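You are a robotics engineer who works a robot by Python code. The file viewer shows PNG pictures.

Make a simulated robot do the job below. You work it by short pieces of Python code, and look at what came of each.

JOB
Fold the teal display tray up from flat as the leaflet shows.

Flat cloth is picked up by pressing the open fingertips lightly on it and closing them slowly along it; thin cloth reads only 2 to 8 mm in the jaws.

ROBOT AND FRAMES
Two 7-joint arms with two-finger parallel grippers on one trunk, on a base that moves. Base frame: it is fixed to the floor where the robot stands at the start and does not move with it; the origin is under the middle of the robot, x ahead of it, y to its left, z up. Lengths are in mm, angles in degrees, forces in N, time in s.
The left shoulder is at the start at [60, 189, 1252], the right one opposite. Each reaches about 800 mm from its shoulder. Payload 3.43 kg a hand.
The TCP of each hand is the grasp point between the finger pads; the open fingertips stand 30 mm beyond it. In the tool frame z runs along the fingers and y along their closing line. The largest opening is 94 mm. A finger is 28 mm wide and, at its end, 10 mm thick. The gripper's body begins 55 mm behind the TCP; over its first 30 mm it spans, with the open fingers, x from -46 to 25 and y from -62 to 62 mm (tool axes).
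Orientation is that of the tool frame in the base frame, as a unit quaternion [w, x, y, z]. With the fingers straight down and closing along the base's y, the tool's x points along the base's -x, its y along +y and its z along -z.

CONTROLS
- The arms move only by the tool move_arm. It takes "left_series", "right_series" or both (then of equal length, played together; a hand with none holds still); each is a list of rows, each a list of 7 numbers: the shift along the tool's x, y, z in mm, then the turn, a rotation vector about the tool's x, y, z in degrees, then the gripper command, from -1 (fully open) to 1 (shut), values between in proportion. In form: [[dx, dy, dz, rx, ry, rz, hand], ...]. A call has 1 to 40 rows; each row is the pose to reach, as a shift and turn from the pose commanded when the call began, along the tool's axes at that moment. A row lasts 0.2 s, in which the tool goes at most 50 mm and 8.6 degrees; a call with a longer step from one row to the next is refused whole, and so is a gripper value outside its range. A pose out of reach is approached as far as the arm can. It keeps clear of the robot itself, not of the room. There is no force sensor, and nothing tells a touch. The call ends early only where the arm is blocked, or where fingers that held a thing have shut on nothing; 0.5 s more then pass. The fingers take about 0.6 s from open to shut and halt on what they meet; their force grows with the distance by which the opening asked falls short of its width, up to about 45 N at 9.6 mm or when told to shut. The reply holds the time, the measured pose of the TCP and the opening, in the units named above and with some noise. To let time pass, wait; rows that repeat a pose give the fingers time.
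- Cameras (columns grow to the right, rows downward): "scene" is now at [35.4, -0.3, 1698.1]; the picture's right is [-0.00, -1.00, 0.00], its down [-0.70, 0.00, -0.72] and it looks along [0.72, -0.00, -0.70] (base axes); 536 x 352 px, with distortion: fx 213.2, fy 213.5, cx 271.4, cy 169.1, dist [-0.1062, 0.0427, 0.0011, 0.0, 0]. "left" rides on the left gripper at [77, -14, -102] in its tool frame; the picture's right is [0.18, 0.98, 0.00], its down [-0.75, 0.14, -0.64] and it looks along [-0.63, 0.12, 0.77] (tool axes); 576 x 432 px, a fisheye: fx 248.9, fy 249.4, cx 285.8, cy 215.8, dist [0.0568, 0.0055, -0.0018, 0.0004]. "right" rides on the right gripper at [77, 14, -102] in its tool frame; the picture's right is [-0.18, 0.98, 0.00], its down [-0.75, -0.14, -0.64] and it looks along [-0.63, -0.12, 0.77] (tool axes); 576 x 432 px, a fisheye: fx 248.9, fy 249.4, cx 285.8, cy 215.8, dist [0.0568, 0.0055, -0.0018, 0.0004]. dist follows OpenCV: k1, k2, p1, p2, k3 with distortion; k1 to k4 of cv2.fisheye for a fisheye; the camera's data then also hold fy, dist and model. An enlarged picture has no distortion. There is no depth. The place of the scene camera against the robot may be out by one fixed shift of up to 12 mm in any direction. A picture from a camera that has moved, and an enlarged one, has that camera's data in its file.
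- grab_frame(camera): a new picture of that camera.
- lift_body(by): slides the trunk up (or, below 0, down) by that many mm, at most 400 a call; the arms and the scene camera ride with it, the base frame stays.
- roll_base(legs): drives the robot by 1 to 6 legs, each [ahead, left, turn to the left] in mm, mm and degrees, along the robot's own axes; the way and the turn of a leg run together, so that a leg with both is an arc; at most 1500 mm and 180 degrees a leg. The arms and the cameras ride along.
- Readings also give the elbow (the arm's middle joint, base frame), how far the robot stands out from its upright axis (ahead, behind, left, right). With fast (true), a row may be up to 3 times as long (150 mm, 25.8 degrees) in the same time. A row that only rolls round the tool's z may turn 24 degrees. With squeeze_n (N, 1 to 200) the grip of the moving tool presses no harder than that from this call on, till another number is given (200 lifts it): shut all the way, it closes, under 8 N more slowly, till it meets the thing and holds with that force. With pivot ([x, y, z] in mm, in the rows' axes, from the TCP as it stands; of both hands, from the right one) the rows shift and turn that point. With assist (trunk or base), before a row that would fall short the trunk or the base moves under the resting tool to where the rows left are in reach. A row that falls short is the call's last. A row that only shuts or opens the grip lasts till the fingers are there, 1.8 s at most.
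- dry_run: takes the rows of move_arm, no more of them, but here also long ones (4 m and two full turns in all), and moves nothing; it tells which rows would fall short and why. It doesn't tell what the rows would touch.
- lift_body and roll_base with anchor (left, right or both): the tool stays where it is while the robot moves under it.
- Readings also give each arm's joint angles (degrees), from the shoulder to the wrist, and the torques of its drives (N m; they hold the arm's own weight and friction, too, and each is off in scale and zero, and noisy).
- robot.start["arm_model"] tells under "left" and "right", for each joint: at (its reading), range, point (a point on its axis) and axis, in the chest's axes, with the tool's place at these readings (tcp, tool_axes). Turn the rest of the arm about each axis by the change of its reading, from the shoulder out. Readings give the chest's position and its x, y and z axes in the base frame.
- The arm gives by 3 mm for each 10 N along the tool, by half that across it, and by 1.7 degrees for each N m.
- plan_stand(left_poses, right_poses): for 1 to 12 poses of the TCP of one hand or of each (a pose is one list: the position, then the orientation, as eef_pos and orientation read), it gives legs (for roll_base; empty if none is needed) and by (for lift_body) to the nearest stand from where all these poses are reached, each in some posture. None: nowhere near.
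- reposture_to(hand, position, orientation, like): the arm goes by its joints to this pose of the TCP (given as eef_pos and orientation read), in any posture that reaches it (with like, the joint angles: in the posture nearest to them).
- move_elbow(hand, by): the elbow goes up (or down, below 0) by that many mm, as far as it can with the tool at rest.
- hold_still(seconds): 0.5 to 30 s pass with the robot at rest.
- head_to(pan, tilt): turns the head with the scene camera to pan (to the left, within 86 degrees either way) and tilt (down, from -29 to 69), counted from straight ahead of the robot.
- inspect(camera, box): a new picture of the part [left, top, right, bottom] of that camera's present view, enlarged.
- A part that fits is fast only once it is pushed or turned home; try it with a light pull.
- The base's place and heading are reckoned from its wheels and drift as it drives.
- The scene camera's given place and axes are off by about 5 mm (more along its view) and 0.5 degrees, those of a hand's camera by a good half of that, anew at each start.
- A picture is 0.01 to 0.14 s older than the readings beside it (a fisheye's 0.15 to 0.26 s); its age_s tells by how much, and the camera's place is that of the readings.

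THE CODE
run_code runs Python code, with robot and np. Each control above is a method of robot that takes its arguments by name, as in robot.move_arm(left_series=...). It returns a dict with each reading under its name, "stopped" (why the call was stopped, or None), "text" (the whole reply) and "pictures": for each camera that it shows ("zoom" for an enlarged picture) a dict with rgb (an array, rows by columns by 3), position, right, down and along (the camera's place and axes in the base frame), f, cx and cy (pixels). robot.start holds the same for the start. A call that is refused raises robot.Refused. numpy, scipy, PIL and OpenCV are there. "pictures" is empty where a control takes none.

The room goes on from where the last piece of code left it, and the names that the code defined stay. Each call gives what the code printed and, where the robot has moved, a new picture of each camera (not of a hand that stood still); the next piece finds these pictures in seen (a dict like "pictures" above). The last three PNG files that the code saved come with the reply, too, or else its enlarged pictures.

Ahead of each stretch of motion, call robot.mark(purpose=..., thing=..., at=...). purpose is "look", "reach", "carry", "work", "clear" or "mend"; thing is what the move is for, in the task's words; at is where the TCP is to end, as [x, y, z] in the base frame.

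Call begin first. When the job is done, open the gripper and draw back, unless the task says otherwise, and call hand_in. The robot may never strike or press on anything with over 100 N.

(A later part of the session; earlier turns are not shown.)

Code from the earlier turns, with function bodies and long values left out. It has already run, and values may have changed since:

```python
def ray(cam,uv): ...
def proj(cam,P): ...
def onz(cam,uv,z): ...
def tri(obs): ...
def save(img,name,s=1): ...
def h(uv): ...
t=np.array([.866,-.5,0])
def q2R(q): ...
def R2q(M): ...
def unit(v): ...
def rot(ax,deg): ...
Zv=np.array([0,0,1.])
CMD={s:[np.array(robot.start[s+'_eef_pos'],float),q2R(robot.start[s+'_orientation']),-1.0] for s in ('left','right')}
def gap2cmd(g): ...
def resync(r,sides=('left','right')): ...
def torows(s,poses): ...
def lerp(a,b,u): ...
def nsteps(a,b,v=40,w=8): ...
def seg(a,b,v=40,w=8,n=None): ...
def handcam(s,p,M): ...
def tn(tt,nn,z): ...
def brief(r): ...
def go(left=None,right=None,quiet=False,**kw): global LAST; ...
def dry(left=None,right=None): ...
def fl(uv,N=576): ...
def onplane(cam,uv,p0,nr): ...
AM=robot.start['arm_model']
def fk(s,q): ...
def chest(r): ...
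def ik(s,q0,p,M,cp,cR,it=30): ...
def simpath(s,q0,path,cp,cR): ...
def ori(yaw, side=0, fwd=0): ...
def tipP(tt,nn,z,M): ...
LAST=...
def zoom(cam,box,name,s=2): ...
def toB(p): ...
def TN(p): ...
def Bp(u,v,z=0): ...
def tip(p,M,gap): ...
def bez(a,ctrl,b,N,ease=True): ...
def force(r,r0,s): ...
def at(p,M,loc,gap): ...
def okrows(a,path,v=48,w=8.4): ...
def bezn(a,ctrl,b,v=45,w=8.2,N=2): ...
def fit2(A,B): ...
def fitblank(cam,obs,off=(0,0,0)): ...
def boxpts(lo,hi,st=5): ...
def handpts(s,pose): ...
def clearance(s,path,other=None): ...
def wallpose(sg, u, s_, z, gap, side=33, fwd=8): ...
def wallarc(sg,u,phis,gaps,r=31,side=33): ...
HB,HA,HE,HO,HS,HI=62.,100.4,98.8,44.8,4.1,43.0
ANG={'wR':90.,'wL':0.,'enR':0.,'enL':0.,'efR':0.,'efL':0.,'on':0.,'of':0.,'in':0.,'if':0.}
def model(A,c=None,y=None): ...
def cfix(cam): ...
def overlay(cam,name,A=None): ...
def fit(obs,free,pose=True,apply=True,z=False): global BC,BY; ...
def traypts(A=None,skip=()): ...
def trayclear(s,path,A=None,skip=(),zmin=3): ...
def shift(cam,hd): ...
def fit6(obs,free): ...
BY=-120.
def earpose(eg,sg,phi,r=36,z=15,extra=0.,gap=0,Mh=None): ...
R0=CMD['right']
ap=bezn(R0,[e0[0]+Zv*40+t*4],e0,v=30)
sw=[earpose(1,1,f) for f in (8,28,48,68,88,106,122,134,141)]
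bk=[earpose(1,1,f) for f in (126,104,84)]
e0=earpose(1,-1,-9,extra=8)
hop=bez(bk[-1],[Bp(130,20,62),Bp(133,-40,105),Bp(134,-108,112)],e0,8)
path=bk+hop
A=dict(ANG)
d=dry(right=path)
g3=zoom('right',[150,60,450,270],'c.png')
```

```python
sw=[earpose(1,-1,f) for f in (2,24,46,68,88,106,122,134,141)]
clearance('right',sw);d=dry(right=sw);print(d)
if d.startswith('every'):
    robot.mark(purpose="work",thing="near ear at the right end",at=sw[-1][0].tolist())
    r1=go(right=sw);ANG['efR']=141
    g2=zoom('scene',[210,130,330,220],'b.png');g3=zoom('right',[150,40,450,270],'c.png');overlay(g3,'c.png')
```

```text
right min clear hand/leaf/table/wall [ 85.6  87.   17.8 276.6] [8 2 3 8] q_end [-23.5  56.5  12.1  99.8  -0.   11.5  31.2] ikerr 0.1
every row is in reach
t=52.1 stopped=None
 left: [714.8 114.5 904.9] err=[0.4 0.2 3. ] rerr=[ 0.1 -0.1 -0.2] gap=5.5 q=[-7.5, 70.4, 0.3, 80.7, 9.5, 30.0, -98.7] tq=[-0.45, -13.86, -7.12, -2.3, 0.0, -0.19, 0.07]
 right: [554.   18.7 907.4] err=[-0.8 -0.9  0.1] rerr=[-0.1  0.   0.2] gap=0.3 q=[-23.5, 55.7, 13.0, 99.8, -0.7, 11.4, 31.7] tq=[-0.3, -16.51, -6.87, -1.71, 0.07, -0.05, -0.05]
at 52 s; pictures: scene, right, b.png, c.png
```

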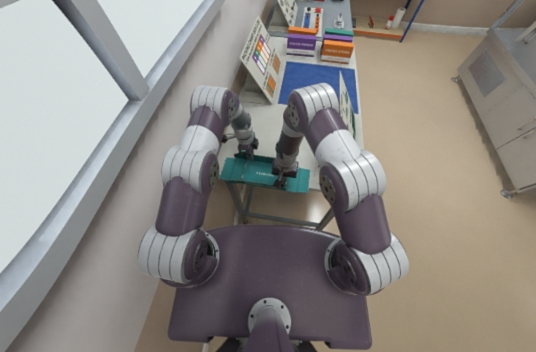

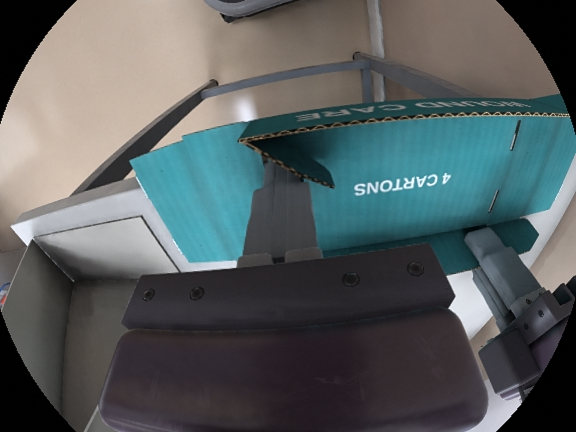

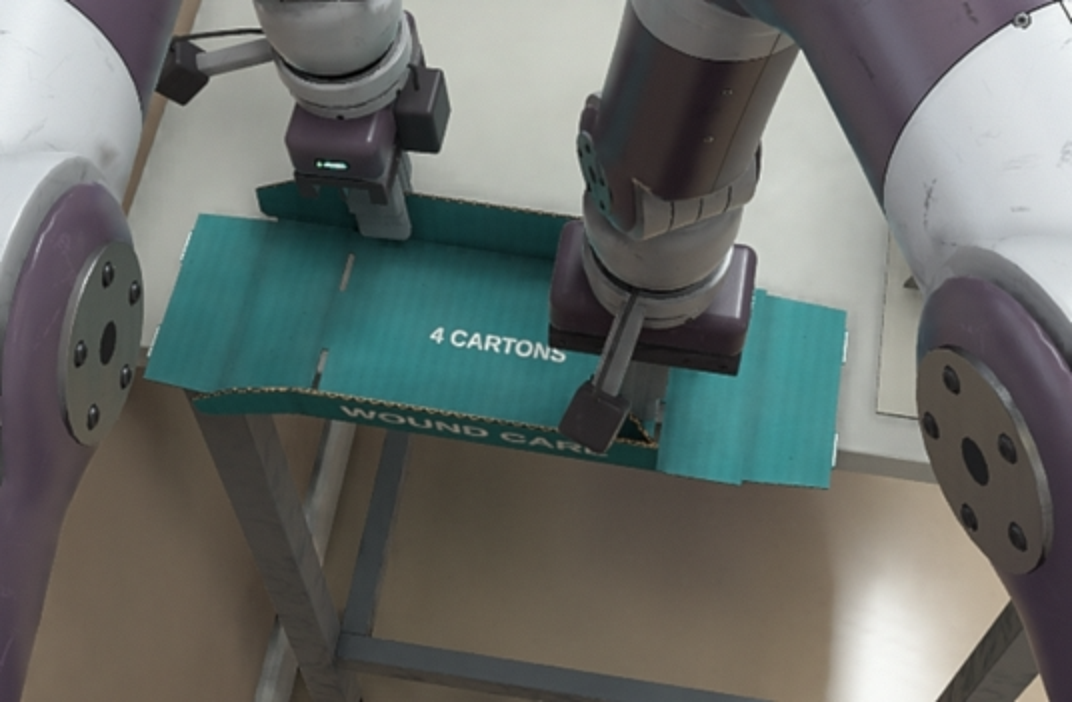

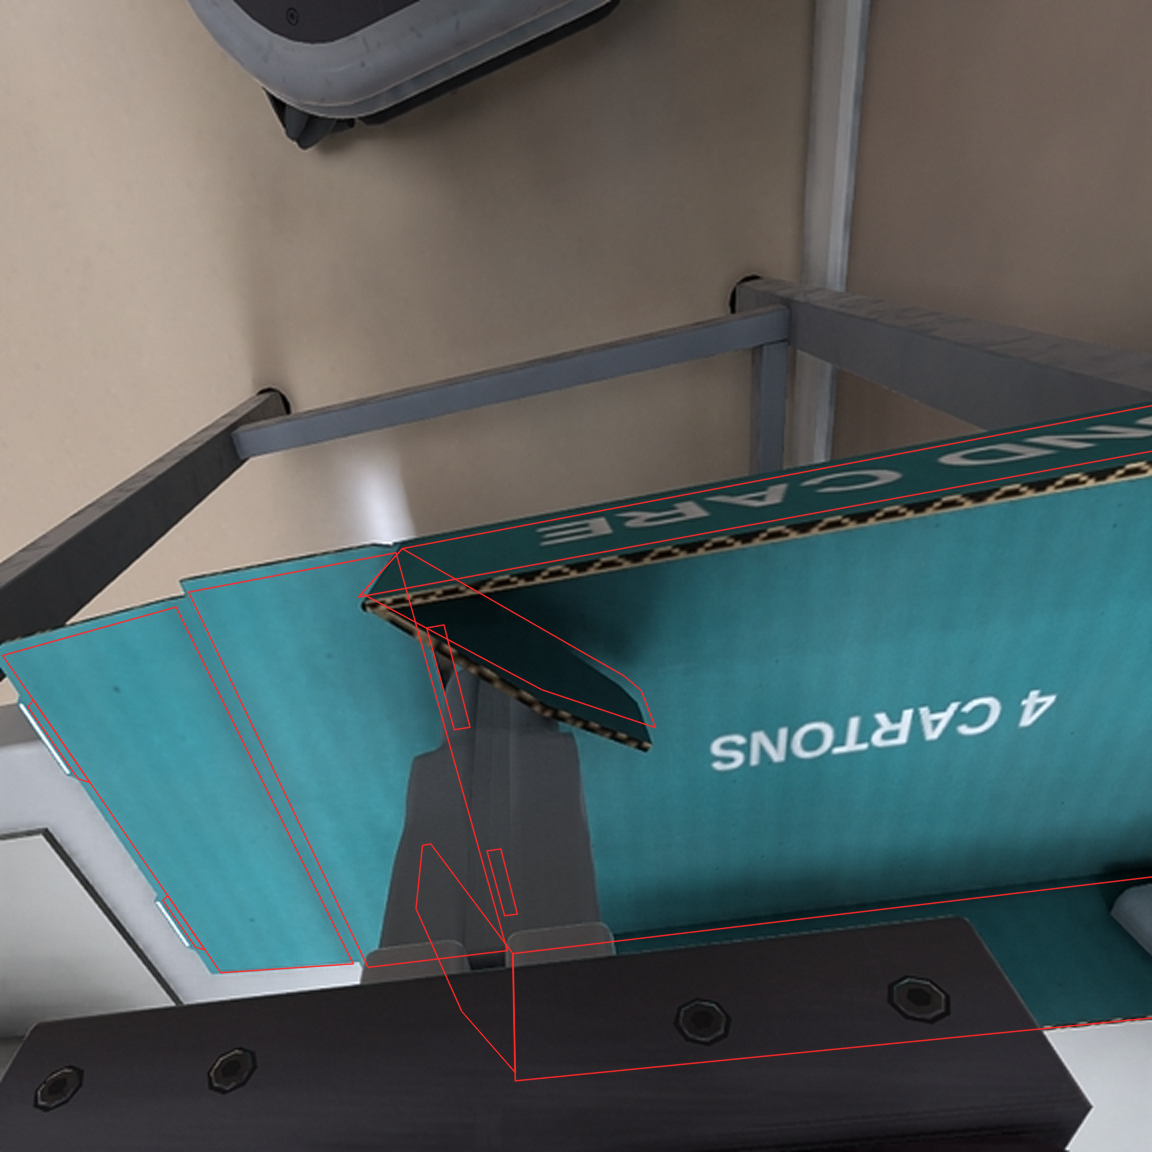

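```python
bk=[earpose(1,-1,f) for f in (126,104,84)]
Mh=ori(BY+90)
hold=tip(Bp(60,8,6),Mh,20)
top=tip(Bp(112,-28,58),Mh,0)
pr=bk+[tip(Bp(119,-33,26),Mh,0),tip(Bp(119,-32,45),Mh,0),top,tip(Bp(92,-14,62),Mh,8),tip(Bp(68,3,52),Mh,20),tip(Bp(60,8,28),Mh,20),hold,tip(Bp(60,8,-2),Mh,20),tip(Bp(60,8,-8),Mh,20)]
L0=CMD['left']
e0=earpose(-1,1,0,extra=8)
op=[L0[0]+Zv*2,L0[1],gap2cmd(22)]
pl=[L0]*8+[op,op,[op[0]+t*3+Zv*16,op[1],op[2]],[op[0]+t*6+Zv*40,op[1],op[2]]]
a_=pl[-1];N=11
for i in range(N):
    x=(i+1)/N;P_=lerp(a_,e0,x);u=x*x*(3-2*x)
    pa,pb=toB(a_[0]),toB(e0[0])
    P_[0]=Bp(pa[0]+(pb[0]-pa[0])*u,pa[1]+(pb[1]+3*(1-x**4)-pa[1])*min(1,x*1.5),pa[2]+4*np.sin(np.pi*x)+(pb[2]-pa[2])*max(0,(x-.6)/.4)**1.3)
    P_[2]=gap2cmd(22*max(0,1-x*2.5));pl.append(P_)
ANG['efR']=72
print(okrows(L0,pl),okrows(CMD['right'],pr));clearance('left',pl,pr);clearance('right',pr,pl);trayclear('right',pr);A=dict(ANG);A['wL']=77;trayclear('left',pl,A)
d=dry(left=pl,right=pr);print(d)
```

```text
True True
left min clear hand/leaf/table/wall [ 49.  282.3  11.1  48.7] [9 0 0 0] q_end [-3.  74.2 -2.6 74.5 -0.  33.9 -4.7] ikerr 0.0
right min clear hand/leaf/table/wall [ 49.   99.3   0.  254. ] [ 9  4 11  8] q_end [-23.5  64.8   9.2  87.6   0.   18.4  31.2] ikerr 0.1
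right tray clear [ 1.2  0.1  0.3  0.3  0.4  6.3 16.2 23.1 25.2 23.3 23.2 23.1]
left tray clear [ 0.5  0.5  0.5  0.5  0.5  0.5  0.5  0.5  0.5  1.5  2.4  5.  11.8 12.2
 12.8 13.5 14.4 15.1 15.5  8.6  1.8  2.1  2.1]
every row is in reach
at 52 s; pictures: scene
```

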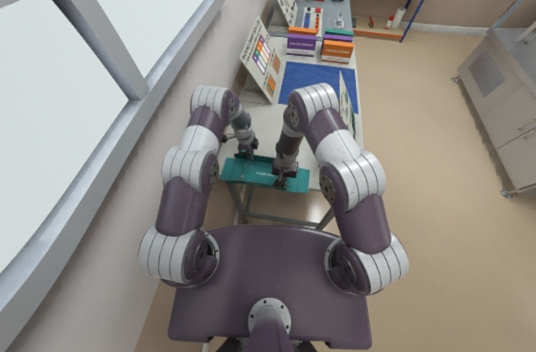

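```python
ANG['wL']=77
pr[3]=tip(Bp(121,-34,22),Mh,0);pr[4]=tip(Bp(123,-33,43),Mh,0);pr[5]=tip(Bp(114,-28,58),Mh,0)
e0=earpose(-1,1,0,extra=7);pl=pl[:12];a_=pl[-1]
for i in range(N):
    x=(i+1)/N;P_=lerp(a_,e0,x);u=x*x*(3-2*x)
    pa,pb=toB(a_[0]),toB(e0[0])
    P_[0]=Bp(pa[0]+(pb[0]-pa[0])*u,pa[1]+(pb[1]+3*(1-x**4)-pa[1])*min(1,x*1.5),pa[2]+4*np.sin(np.pi*x)+(pb[2]-pa[2])*max(0,(x-.6)/.4)**1.3)
    P_[2]=gap2cmd(22*max(0,1-x*2.5));pl.append(P_)
trayclear('left',pl);d=dry(left=pl,right=pr);print(d,okrows(L0,pl))
if d.startswith('every'):
    robot.mark(purpose="reach",thing="far ear at the left end",at=pl[-1][0].tolist())
    r1=go(left=pl,right=pr)
    g1=zoom('left',[120,0,440,270],'a.png');g2=zoom('scene',[210,130,330,220],'b.png');g3=zoom('right',[130,20,430,270],'c.png')
```

```text
left tray clear [ 0.5  0.5  0.5  0.5  0.5  0.5  0.5  0.5  0.5  1.5  2.4  5.  12.  12.6
 13.1 13.5 14.4 15.7 16.5 10.9  7.   7.1  6.7]
every row is in reach True
t=57.9 stopped=None
 left: [766.5 147.2 907.9] err=[-1.8 -0.2  0.6] rerr=[ 0.   0.1 -0.1] gap=0.1 q=[-3.2, 73.5, -0.5, 72.0, 0.0, 35.1, -4.8] tq=[-0.53, -17.44, -9.61, -3.63, 0.03, 0.05, 0.01]
 right: [599.6  20.1 892.4] err=[ 1.6 -0.7  8.1] rerr=[-0.1  0.   0.2] gap=19.6 q=[-23.4, 62.9, 10.4, 87.9, -0.3, 18.8, 31.3] tq=[-0.22, -11.43, -5.41, -3.06, 0.04, -0.85, -0.06]
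at 58 s; pictures: scene, right, left, a.png, b.png, c.png
```

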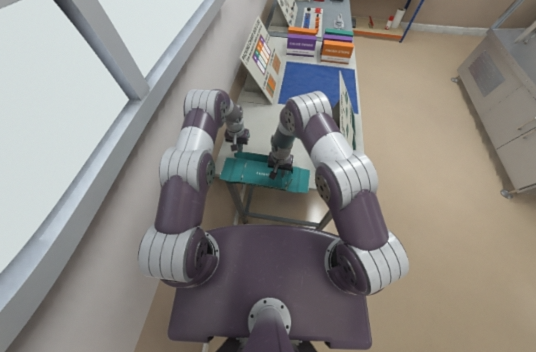

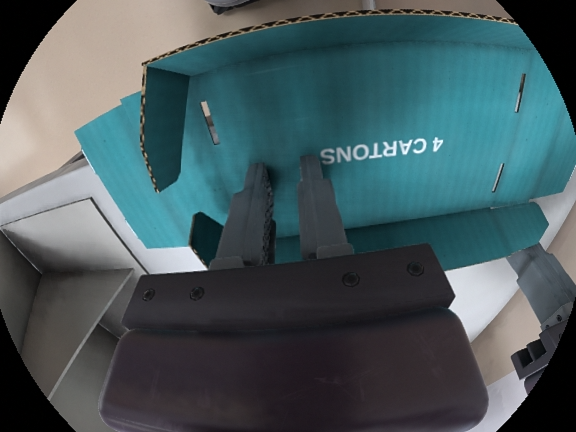

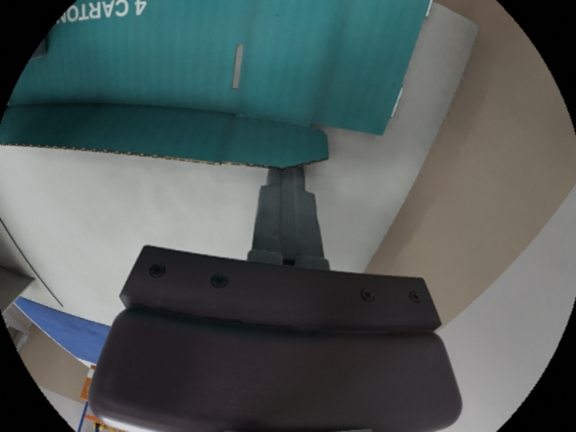

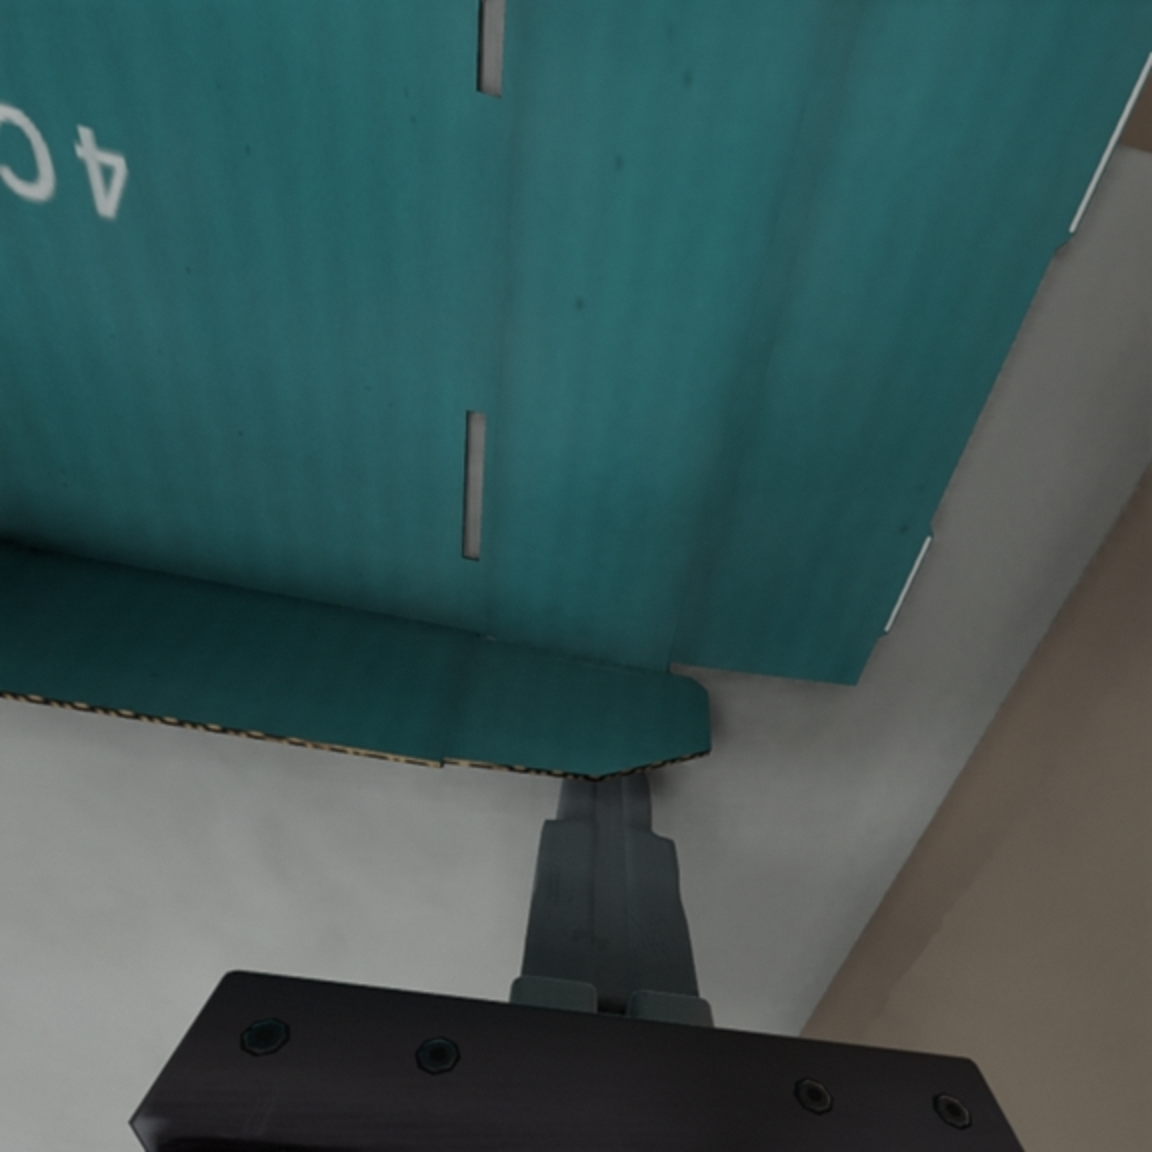

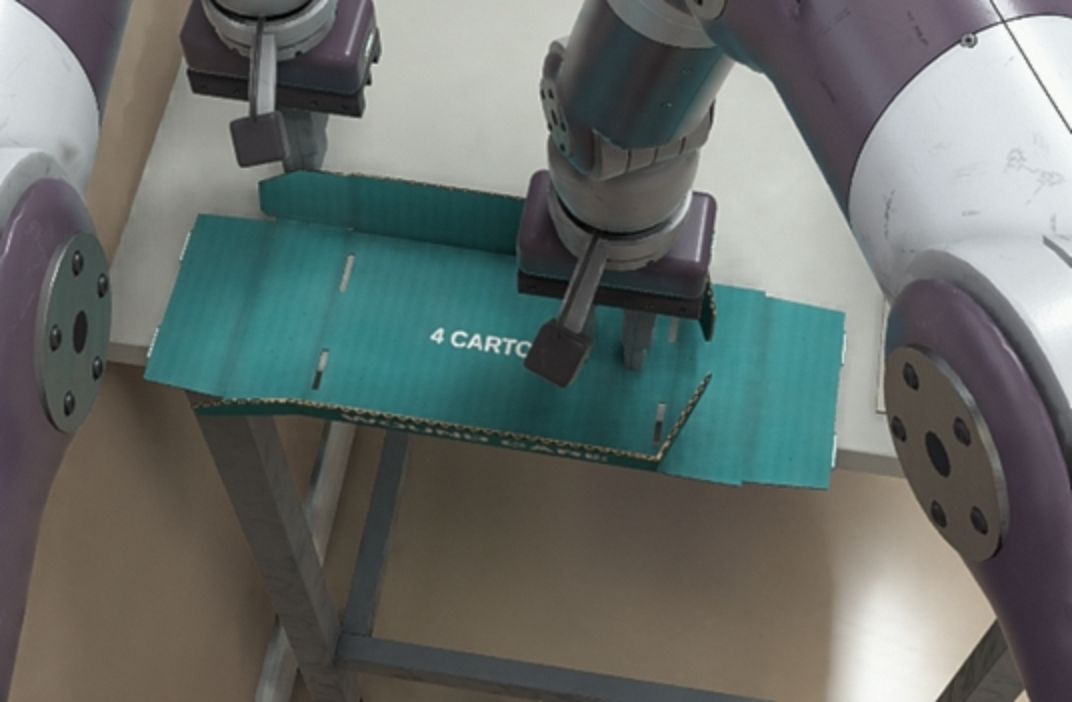

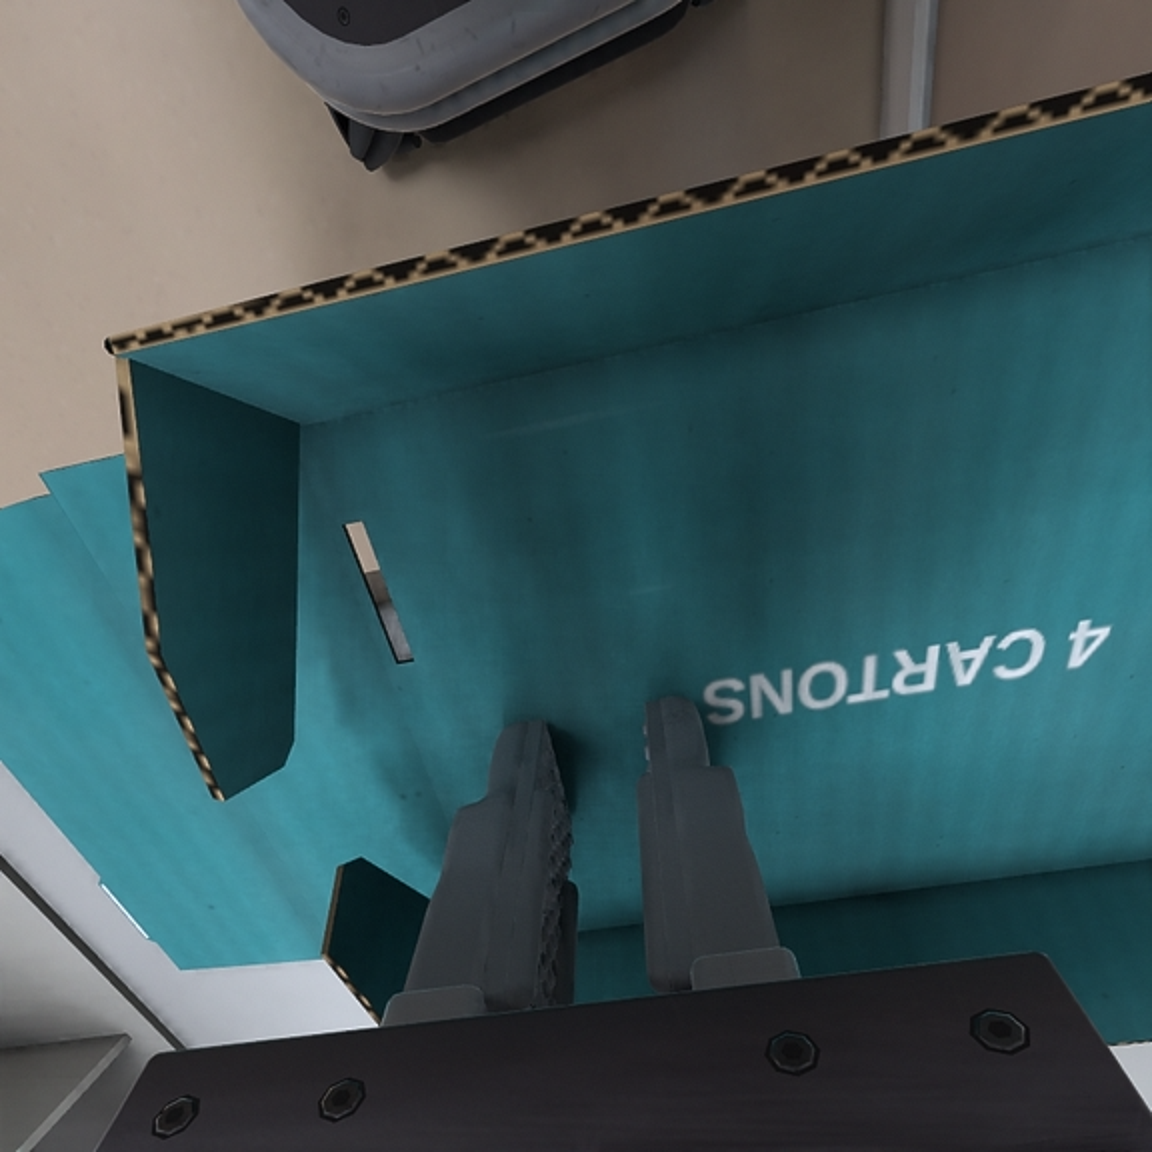

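```python
oR={'fRs1':(342,525),'fRs4':(362,521),'fRs2':(397,664),'fRs3':(414,661),'fRo1':(39,473),'fLi2':(181,969),'fRw':(112,346),'fRe2':(220,798),'fRe1':(153,651),'fLe2':(326,957),'fLe3':(339,867)}
oL={'nRs3':(476,92),'nRs2':(501,97),'nLs3':(467,410),'nLs2':(486,412),'nLs4':(461,559),'nLs1':(479,561),'nLi2':(856,685),'nLw':(442,764),'nLe2':(709,752),'nLe1':(597,778)}
oS={'nLs1':(349,253),'nLs2':(340,291),'nRs2':(322,348),'nRs1':(312,388),'fRs2':(666,403),'nLi2':(198,214),'nRi2':(144,378),'fLi2':(844,312),'fRi2':(828,488),'fRe2':(710,374),'nRe2':(193,405),'fRw':(659,459),'nLe2':(259,181)}
fit6([(g3,oR)],['wR','efL','efR']);fit6([(g1,oL)],['wL','enL']);fit([(g2,oS)],['wR','wL','efR'],apply=False);fit([(g3,oR)],['wR','wL','efL','efR'],apply=False);fit([(g1,oL)],['wL','enL'],apply=False)
```

```text
centre [497.7 379.4 863.4] yaw -120.3 pitch -0.7 roll -1.7 {'wR': 73.8, 'efL': 66.0, 'efR': 67.9} res [0.4 0.6 0.9 1.1 1.2 0.9 0.5 0.8 0.7 2.3 1.4]
centre [499.2 375.6 859.6] yaw -120.1 pitch 0.6 roll 0.9 {'wL': 72.4, 'enL': 0.4} res [0.2 0.1 0.1 0.4 0.3 0.1 0.2 0.3 0.1 0.1]
centre [499.3 377.6 862.3] yaw -120.2 {'wR': np.float64(74.7), 'wL': np.float64(72.4), 'efR': np.float64(68.5)} res [0.5 1.1 0.2 0.4 0.7 0.8 0.7 1.3 0.7 0.  1.2 0.7 0.3]
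centre [498.1 377.6 862.3] yaw -120.26 {'wR': np.float64(75.2), 'wL': np.float64(72.5), 'efL': np.float64(69.8), 'efR': np.float64(68.4)} res [0.1 0.  0.3 0.1 0.3 0.3 0.1 0.9 0.3 0.4 0.4]
centre [498.8 375.8 862.3] yaw -120.35 {'wL': np.float64(73.9), 'enL': np.float64(0.3)} res [0.6 0.3 0.2 0.4 0.  0.3 0.3 0.1 0.3 0.5]
at 58 s; pictures: none, as the robot has not moved
```

```python
BC=tn(498.8,376.6,862.2);BY=-120.25;ANG.update(wL=74,wR=76,efL=70,efR=68.5)
sw=[earpose(-1,1,f) for f in (8,28,48,68,88,106,122,135,144,144,126,104,84)]
e0=earpose(-1,-1,-9,extra=7)
hop=bez(sw[-1],[Bp(-133,22,62),Bp(-133,-40,105),Bp(-134,-110,112)],e0,8)
A=dict(ANG);A['enL']=72
print([toB(x[0]).round().tolist() for x in sw+hop],okrows(CMD['left'],sw+hop));clearance('left',sw+hop);trayclear('left',sw+hop,A)
d=dry(left=sw+hop);print(d)
if d.startswith('every'):
    robot.mark(purpose="work",thing="far ear at the left end",at=sw[8][0].tolist())
    r1=go(left=sw[:9]);ANG['enL']=144
    g1=zoom('left',[120,0,440,270],'a.png');overlay(g1,'a.png')
```

```text
[[-137.0, 83.0, 45.0], [-141.0, 70.0, 45.0], [-137.0, 54.0, 45.0], [-127.0, 41.0, 45.0], [-111.0, 33.0, 45.0], [-103.0, 30.0, 45.0], [-95.0, 29.0, 45.0], [-87.0, 30.0, 45.0], [-82.0, 32.0, 45.0], [-82.0, 32.0, 45.0], [-93.0, 29.0, 45.0], [-104.0, 31.0, 45.0], [-114.0, 34.0, 45.0], [-120.0, 28.0, 52.0], [-126.0, 13.0, 63.0], [-130.0, -11.0, 77.0], [-132.0, -41.0, 88.0], [-133.0, -70.0, 91.0], [-132.0, -91.0, 82.0], [-131.0, -100.0, 64.0], [-130.0, -100.0, 45.0]] True
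left min clear hand/leaf/table/wall [ 39.  274.6  17.7  53.9] [8 8 0 1] q_end [ -1.3  51.   17.6 113.3   0.2  -1.9  -6.9] ikerr 0.2
left tray clear [20.8 19.6 12.   0.5  0.3  0.1  0.1  1.2  7.  10.3  1.1  0.2  0.3  0.2
  0.2  1.5 27.6 23.5 15.8  8.   9.2]
every row is in reach
t=60.1 stopped=None
 left: [687.4 132.8 908.7] err=[-1.1  1.5  1.5] rerr=[ 0.   0.1 -0. ] gap=0.1 q=[-9.5, 62.9, 6.8, 88.5, -0.1, 22.0, 1.6] tq=[-0.46, -15.59, -8.88, -2.87, 0.1, 0.01, -0.01]
 right: [599.7  20.1 892.4] err=[ 1.7 -0.7  8.1] rerr=[-0.1  0.   0.2] gap=19.6 q=[-23.4, 62.9, 10.3, 87.9, -0.2, 18.8, 31.2] tq=[-0.11, -10.78, -5.01, -2.71, 0.03, -0.82, -0.02]
at 60 s; pictures: scene, left, a.png
```

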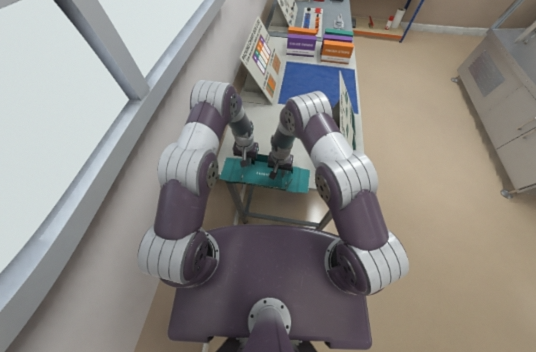

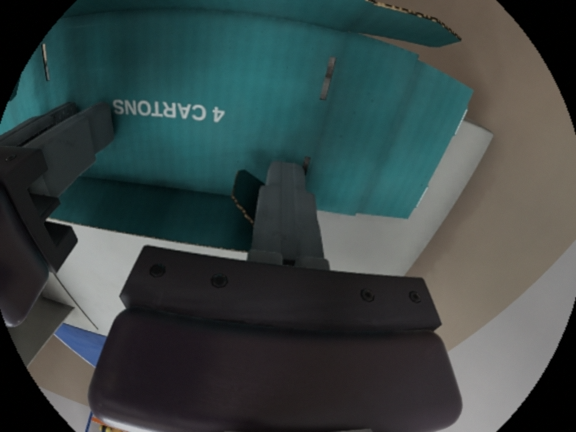

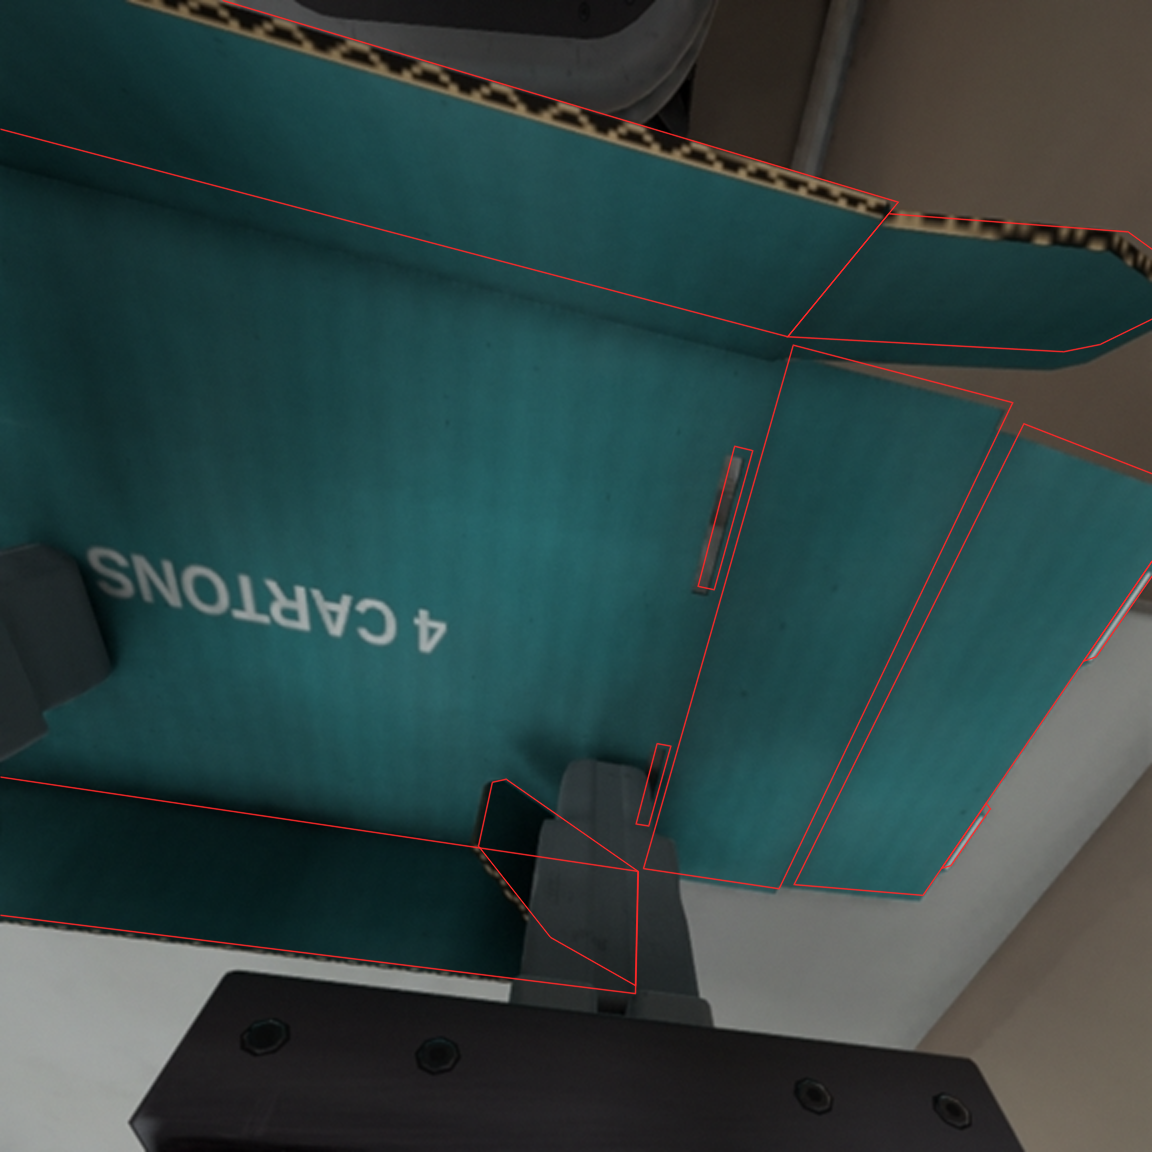

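```python
sw2=[earpose(-1,-1,f) for f in (2,24,46,68,88,106,122,136,146)]
p1=sw[10:]+hop
clearance('left',p1+sw2);d=dry(left=p1+sw2);print(d)
if d.startswith('every'):
    robot.mark(purpose="reach",thing="near ear at the left end",at=p1[-1][0].tolist())
    r1=go(left=p1)
    if not r1['stopped']:
        robot.mark(purpose="work",thing="near ear at the left end",at=sw2[-1][0].tolist())
        r1=go(left=sw2);ANG['enL']=70;ANG['enR']=144
    g1=zoom('left',[120,0,440,270],'a.png');overlay(g1,'a.png');g3=zoom('right',[430,10,576,250],'c.png');overlay(g3,'c.png')
```

```text
left min clear hand/leaf/table/wall [ 37.6 285.4  17.7  53.7] [19  0  0 12] q_end [-10.1  56.2  12.5 100.8   0.   10.5   2.1] ikerr 0.2
every row is in reach
t=62.8 stopped=None
 left: [598.7 241.  909.5] err=[-0.8  1.8  2.3] rerr=[0.1 0.2 0.2] gap=0.1 q=[-0.9, 48.8, 20.3, 112.7, 0.0, -1.6, -7.1] tq=[-0.75, -13.27, -6.43, -0.32, -0.04, -0.07, 0.06]
 right: [599.9  20.1 892.4] err=[ 1.9 -0.7  8.1] rerr=[-0.1  0.   0.2] gap=19.6 q=[-23.4, 63.0, 10.3, 87.8, -0.2, 18.9, 31.2] tq=[-0.48, -10.55, -5.22, -2.98, -0.02, -0.85, 0.0]
t=65.0 stopped=None
 left: [631.7 162.4 907.4] err=[-1.6  0.7  0.2] rerr=[ 0.   0.1 -0. ] gap=0.1 q=[-10.0, 54.3, 15.0, 100.3, -0.2, 10.4, 2.2] tq=[-0.46, -14.61, -7.49, -1.52, 0.05, 0.02, 0.02]
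 right: [600.   20.1 892.4] err=[ 2.  -0.7  8.1] rerr=[-0.  -0.1  0.2] gap=19.6 q=[-23.4, 63.0, 10.3, 87.8, -0.2, 18.8, 31.3] tq=[0.03, -11.13, -5.08, -2.24, -0.03, -0.7, 0.01]
at 65 s; pictures: scene, left, a.png, c.png
```

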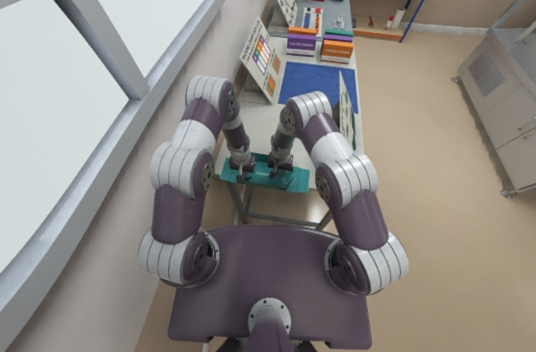

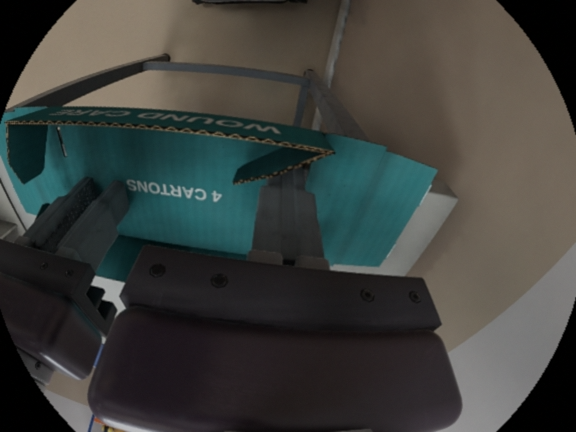

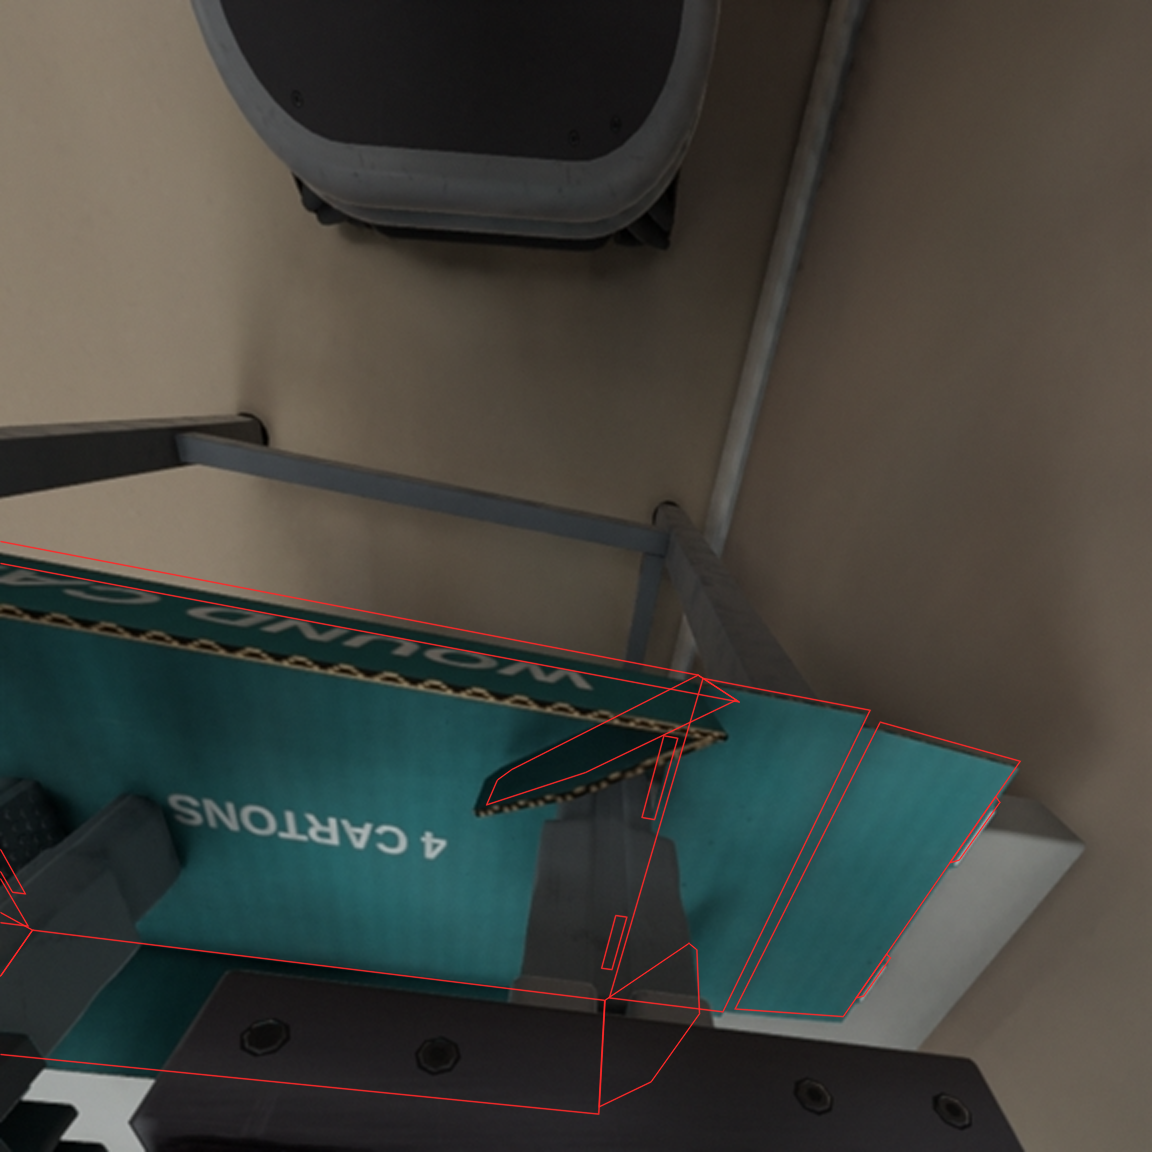

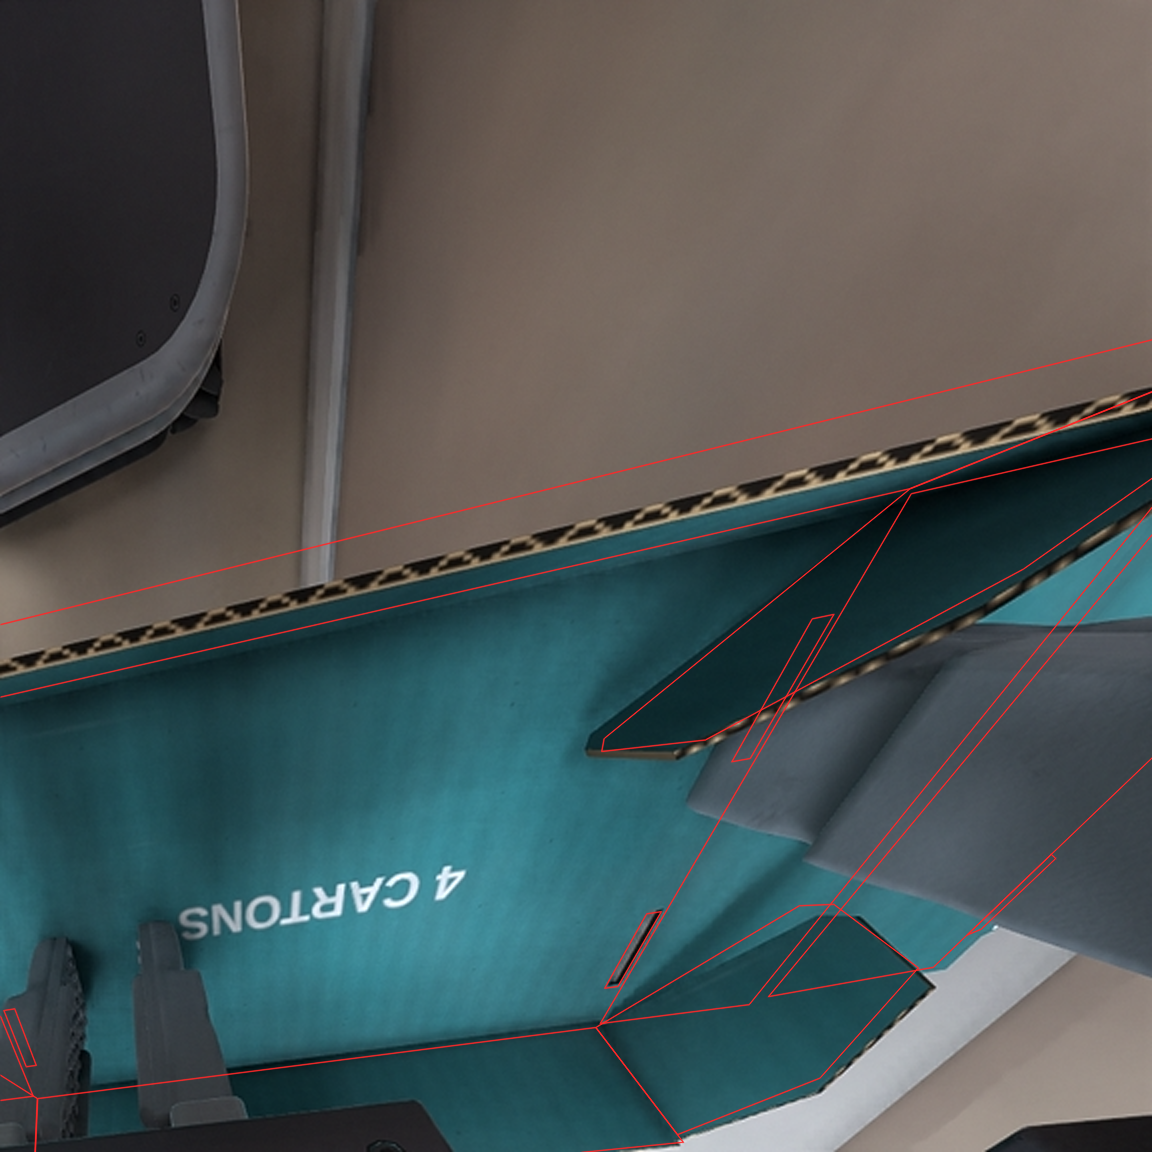

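```python
fit([(g3,{'nLe2':(933,987),'nLe3':(862,917),'nLe1':(820,1091),'nLw':(683,1141),'nLs4':(607,987),'nLs2':(662,910)})],['enL','wL'],pose=False)
def scoopT(eg,s_,v,z,yaw,fwd=42,gap=0):
    # inner upper corner of the fingertips at s_ outside the end crease
    return at(Bp(eg*(HA+s_),v,z),ori(BY+90+yaw,0,fwd),(-14,eg*(10+gap/2),30),gap)
def elbows(s,path):
    cp,cR=chest(LAST);q,w,sim=simpath(s,LAST[s+'_joint angles'],path,cp,cR)
    for (q,pts) in sim: print('  q',q.round().tolist(),'elbow',TN(pts[3]).round().tolist())
YL=18
bk=[earpose(-1,-1,f) for f in (128,106,84)]
ap=[scoopT(-1,22,-32,18,3,4),scoopT(-1,38,-50,20,6,12),scoopT(-1,52,-66,19,9,20),scoopT(-1,63,-74,11,12,28),scoopT(-1,71,-71,-4,15,35),scoopT(-1,75,-58,-17,17,40),scoopT(-1,76,-44,-24,YL)]
ANG['enR']=68
print(okrows(CMD['left'],bk+ap));print(clearance('left',bk+ap).T);trayclear('left',bk+ap,zmin=-5);elbows('left',bk+ap);print(dry(left=bk+ap))
```

```text
centre [498.8 376.6 862.2] yaw -120.25 {'enL': np.float64(64.3), 'wL': np.float64(70.5)} res [0.6 0.6 0.7 1.9 0.6 0.3]
False
left min clear hand/leaf/table/wall [ 48.9 295.8  11.5  26.3] [0 0 9 8] q_end [  3.4  30.6  94.1  59.8   6.1 -46.5   0.7] ikerr 0.2
[[ 48.9  60.5  72.1  90.9 112.7 132.3 141.4 144.9 144.  142.5]
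 [295.8 306.7 318.4 340.9 364.5 384.5 396.1 398.1 393.  386.3]
 [ 17.7  17.7  17.7  20.7  28.7  40.   43.7  38.5  25.5  11.5]
 [103.   91.4  79.8  61.8  47.2  36.3  29.6  26.4  26.3  27.2]]
left tray clear [ 3.7  0.2  0.1  0.3 10.  18.1 19.3 13.9 10.7  2.7]
  q [-8.0, 55.0, 14.0, 99.0, 0.0, 11.0, 0.0] elbow [383.0, 469.0, 1370.0]
  q [-7.0, 55.0, 15.0, 99.0, -0.0, 11.0, -1.0] elbow [383.0, 478.0, 1371.0]
  q [-5.0, 55.0, 15.0, 100.0, -0.0, 11.0, -3.0] elbow [382.0, 487.0, 1372.0]
  q [-2.0, 51.0, 19.0, 104.0, 6.0, 2.0, -10.0] elbow [375.0, 501.0, 1379.0]
  q [1.0, 16.0, 79.0, 71.0, 16.0, 2.0, -19.0] elbow [287.0, 503.0, 1363.0]
  q [4.0, 5.0, 95.0, 68.0, -8.0, -8.0, 5.0] elbow [252.0, 506.0, 1355.0]
  q [6.0, 9.0, 95.0, 73.0, -3.0, -25.0, 0.0] elbow [257.0, 514.0, 1343.0]
  q [6.0, 18.0, 95.0, 71.0, 1.0, -39.0, 0.0] elbow [268.0, 517.0, 1315.0]
  q [5.0, 26.0, 95.0, 64.0, 4.0, -45.0, 1.0] elbow [275.0, 513.0, 1289.0]
  q [3.0, 31.0, 94.0, 60.0, 6.0, -46.0, 1.0] elbow [280.0, 509.0, 1276.0]
every row is in reach
at 65 s; pictures: scene
```

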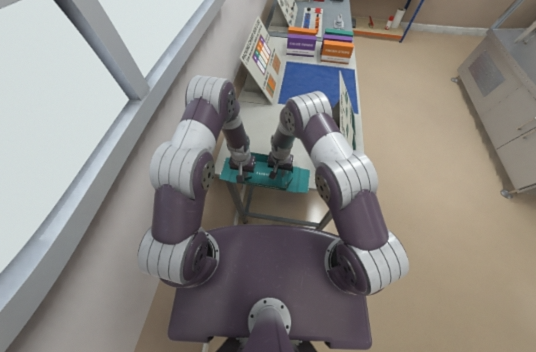

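```python
def radial(s,p):
    cp,cR=chest(LAST);d=np.array(p)-(cp+cR@np.array(AM[s]['point'][1]));return np.degrees(np.arctan2(d[1],d[0]))-(BY+90)
def scoopR(s,eg,s_,v,z,fwd,dy=0,gap=0):
    y=0
    for _ in range(4): x=scoopT(eg,s_,v,z,y+dy,fwd,gap);y=radial(s,x[0])
    return x
bk=[earpose(-1,-1,f,Mh=ori(BY+90+y)) for f,y in ((128,0),(106,1.5),(84,3))]
ap=[scoopR('left',-1,*x) for x in [(22,-32,18,4),(38,-49,20,11.5),(52,-64,19,19),(63,-73,12,26.5),(71,-72,-2,34,2),(75,-59,-16,39.5,4),(76,-45,-23,42,5)]]
print(okrows(CMD['left'],bk+ap));clearance('left',bk+ap);trayclear('left',bk+ap,zmin=-5);elbows('left',bk+ap);d=dry(left=bk+ap);print(d)
if d.startswith('every') and okrows(CMD['left'],bk+ap):
    robot.mark(purpose="reach",thing="left end wall",at=ap[-1][0].tolist())
    r0=go(left=bk+ap);print(TN(np.array(r0['left_elbow'])))
    g1=zoom('left',[120,60,440,270],'a.png');overlay(g1,'a.png');g2=zoom('scene',[205,135,305,215],'b.png');g3=zoom('right',[450,20,576,230],'c.png');overlay(g3,'c.png')
```

```text
True
left min clear hand/leaf/table/wall [ 48.9 295.8  12.5  27.6] [0 0 9 7] q_end [  2.7  61.9  40.9 102.3   6.1 -66.9   3.8] ikerr 0.2
left tray clear [ 3.7  0.1  0.2  0.3  9.7 17.9 19.  14.6 10.8  3. ]
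  q [-8.0, 55.0, 14.0, 99.0, 0.0, 11.0, 0.0] elbow [383.0, 469.0, 1370.0]
  q [-7.0, 55.0, 15.0, 99.0, -0.0, 11.0, 0.0] elbow [383.0, 478.0, 1371.0]
  q [-5.0, 55.0, 15.0, 100.0, -0.0, 11.0, -0.0] elbow [382.0, 486.0, 1372.0]
  q [-2.0, 52.0, 18.0, 105.0, -0.0, 2.0, 0.0] elbow [376.0, 500.0, 1379.0]
  q [1.0, 48.0, 24.0, 111.0, 0.0, -14.0, -0.0] elbow [368.0, 513.0, 1381.0]
  q [3.0, 47.0, 30.0, 115.0, 0.0, -30.0, -0.0] elbow [364.0, 526.0, 1371.0]
  q [6.0, 49.0, 35.0, 115.0, 0.0, -46.0, -0.0] elbow [365.0, 536.0, 1345.0]
  q [5.0, 54.0, 40.0, 111.0, 2.0, -59.0, 2.0] elbow [369.0, 537.0, 1307.0]
  q [4.0, 59.0, 41.0, 106.0, 5.0, -66.0, 3.0] elbow [372.0, 530.0, 1276.0]
  q [3.0, 62.0, 41.0, 102.0, 6.0, -67.0, 4.0] elbow [374.0, 524.0, 1264.0]
every row is in reach
t=67.4 stopped=None
 left: [641.3 269.9 853.6] err=[-1.   2.4  1.5] rerr=[-0.3  0.2 -0.2] gap=0.1 q=[3.4, 61.1, 41.3, 103.3, 5.2, -67.4, 3.8] tq=[-0.66, -12.09, -4.77, 0.8, 0.07, -0.76, 0.0]
 right: [600.1  20.1 892.4] err=[ 2.1 -0.7  8.1] rerr=[-0.1 -0.1  0.2] gap=19.6 q=[-23.4, 63.0, 10.3, 87.8, -0.3, 18.9, 31.3] tq=[-0.38, -10.61, -5.29, -3.0, 0.01, -0.72, 0.05]
[ 375.1  525.  1265.5]
at 67 s; pictures: scene, left, a.png, b.png, c.png
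```

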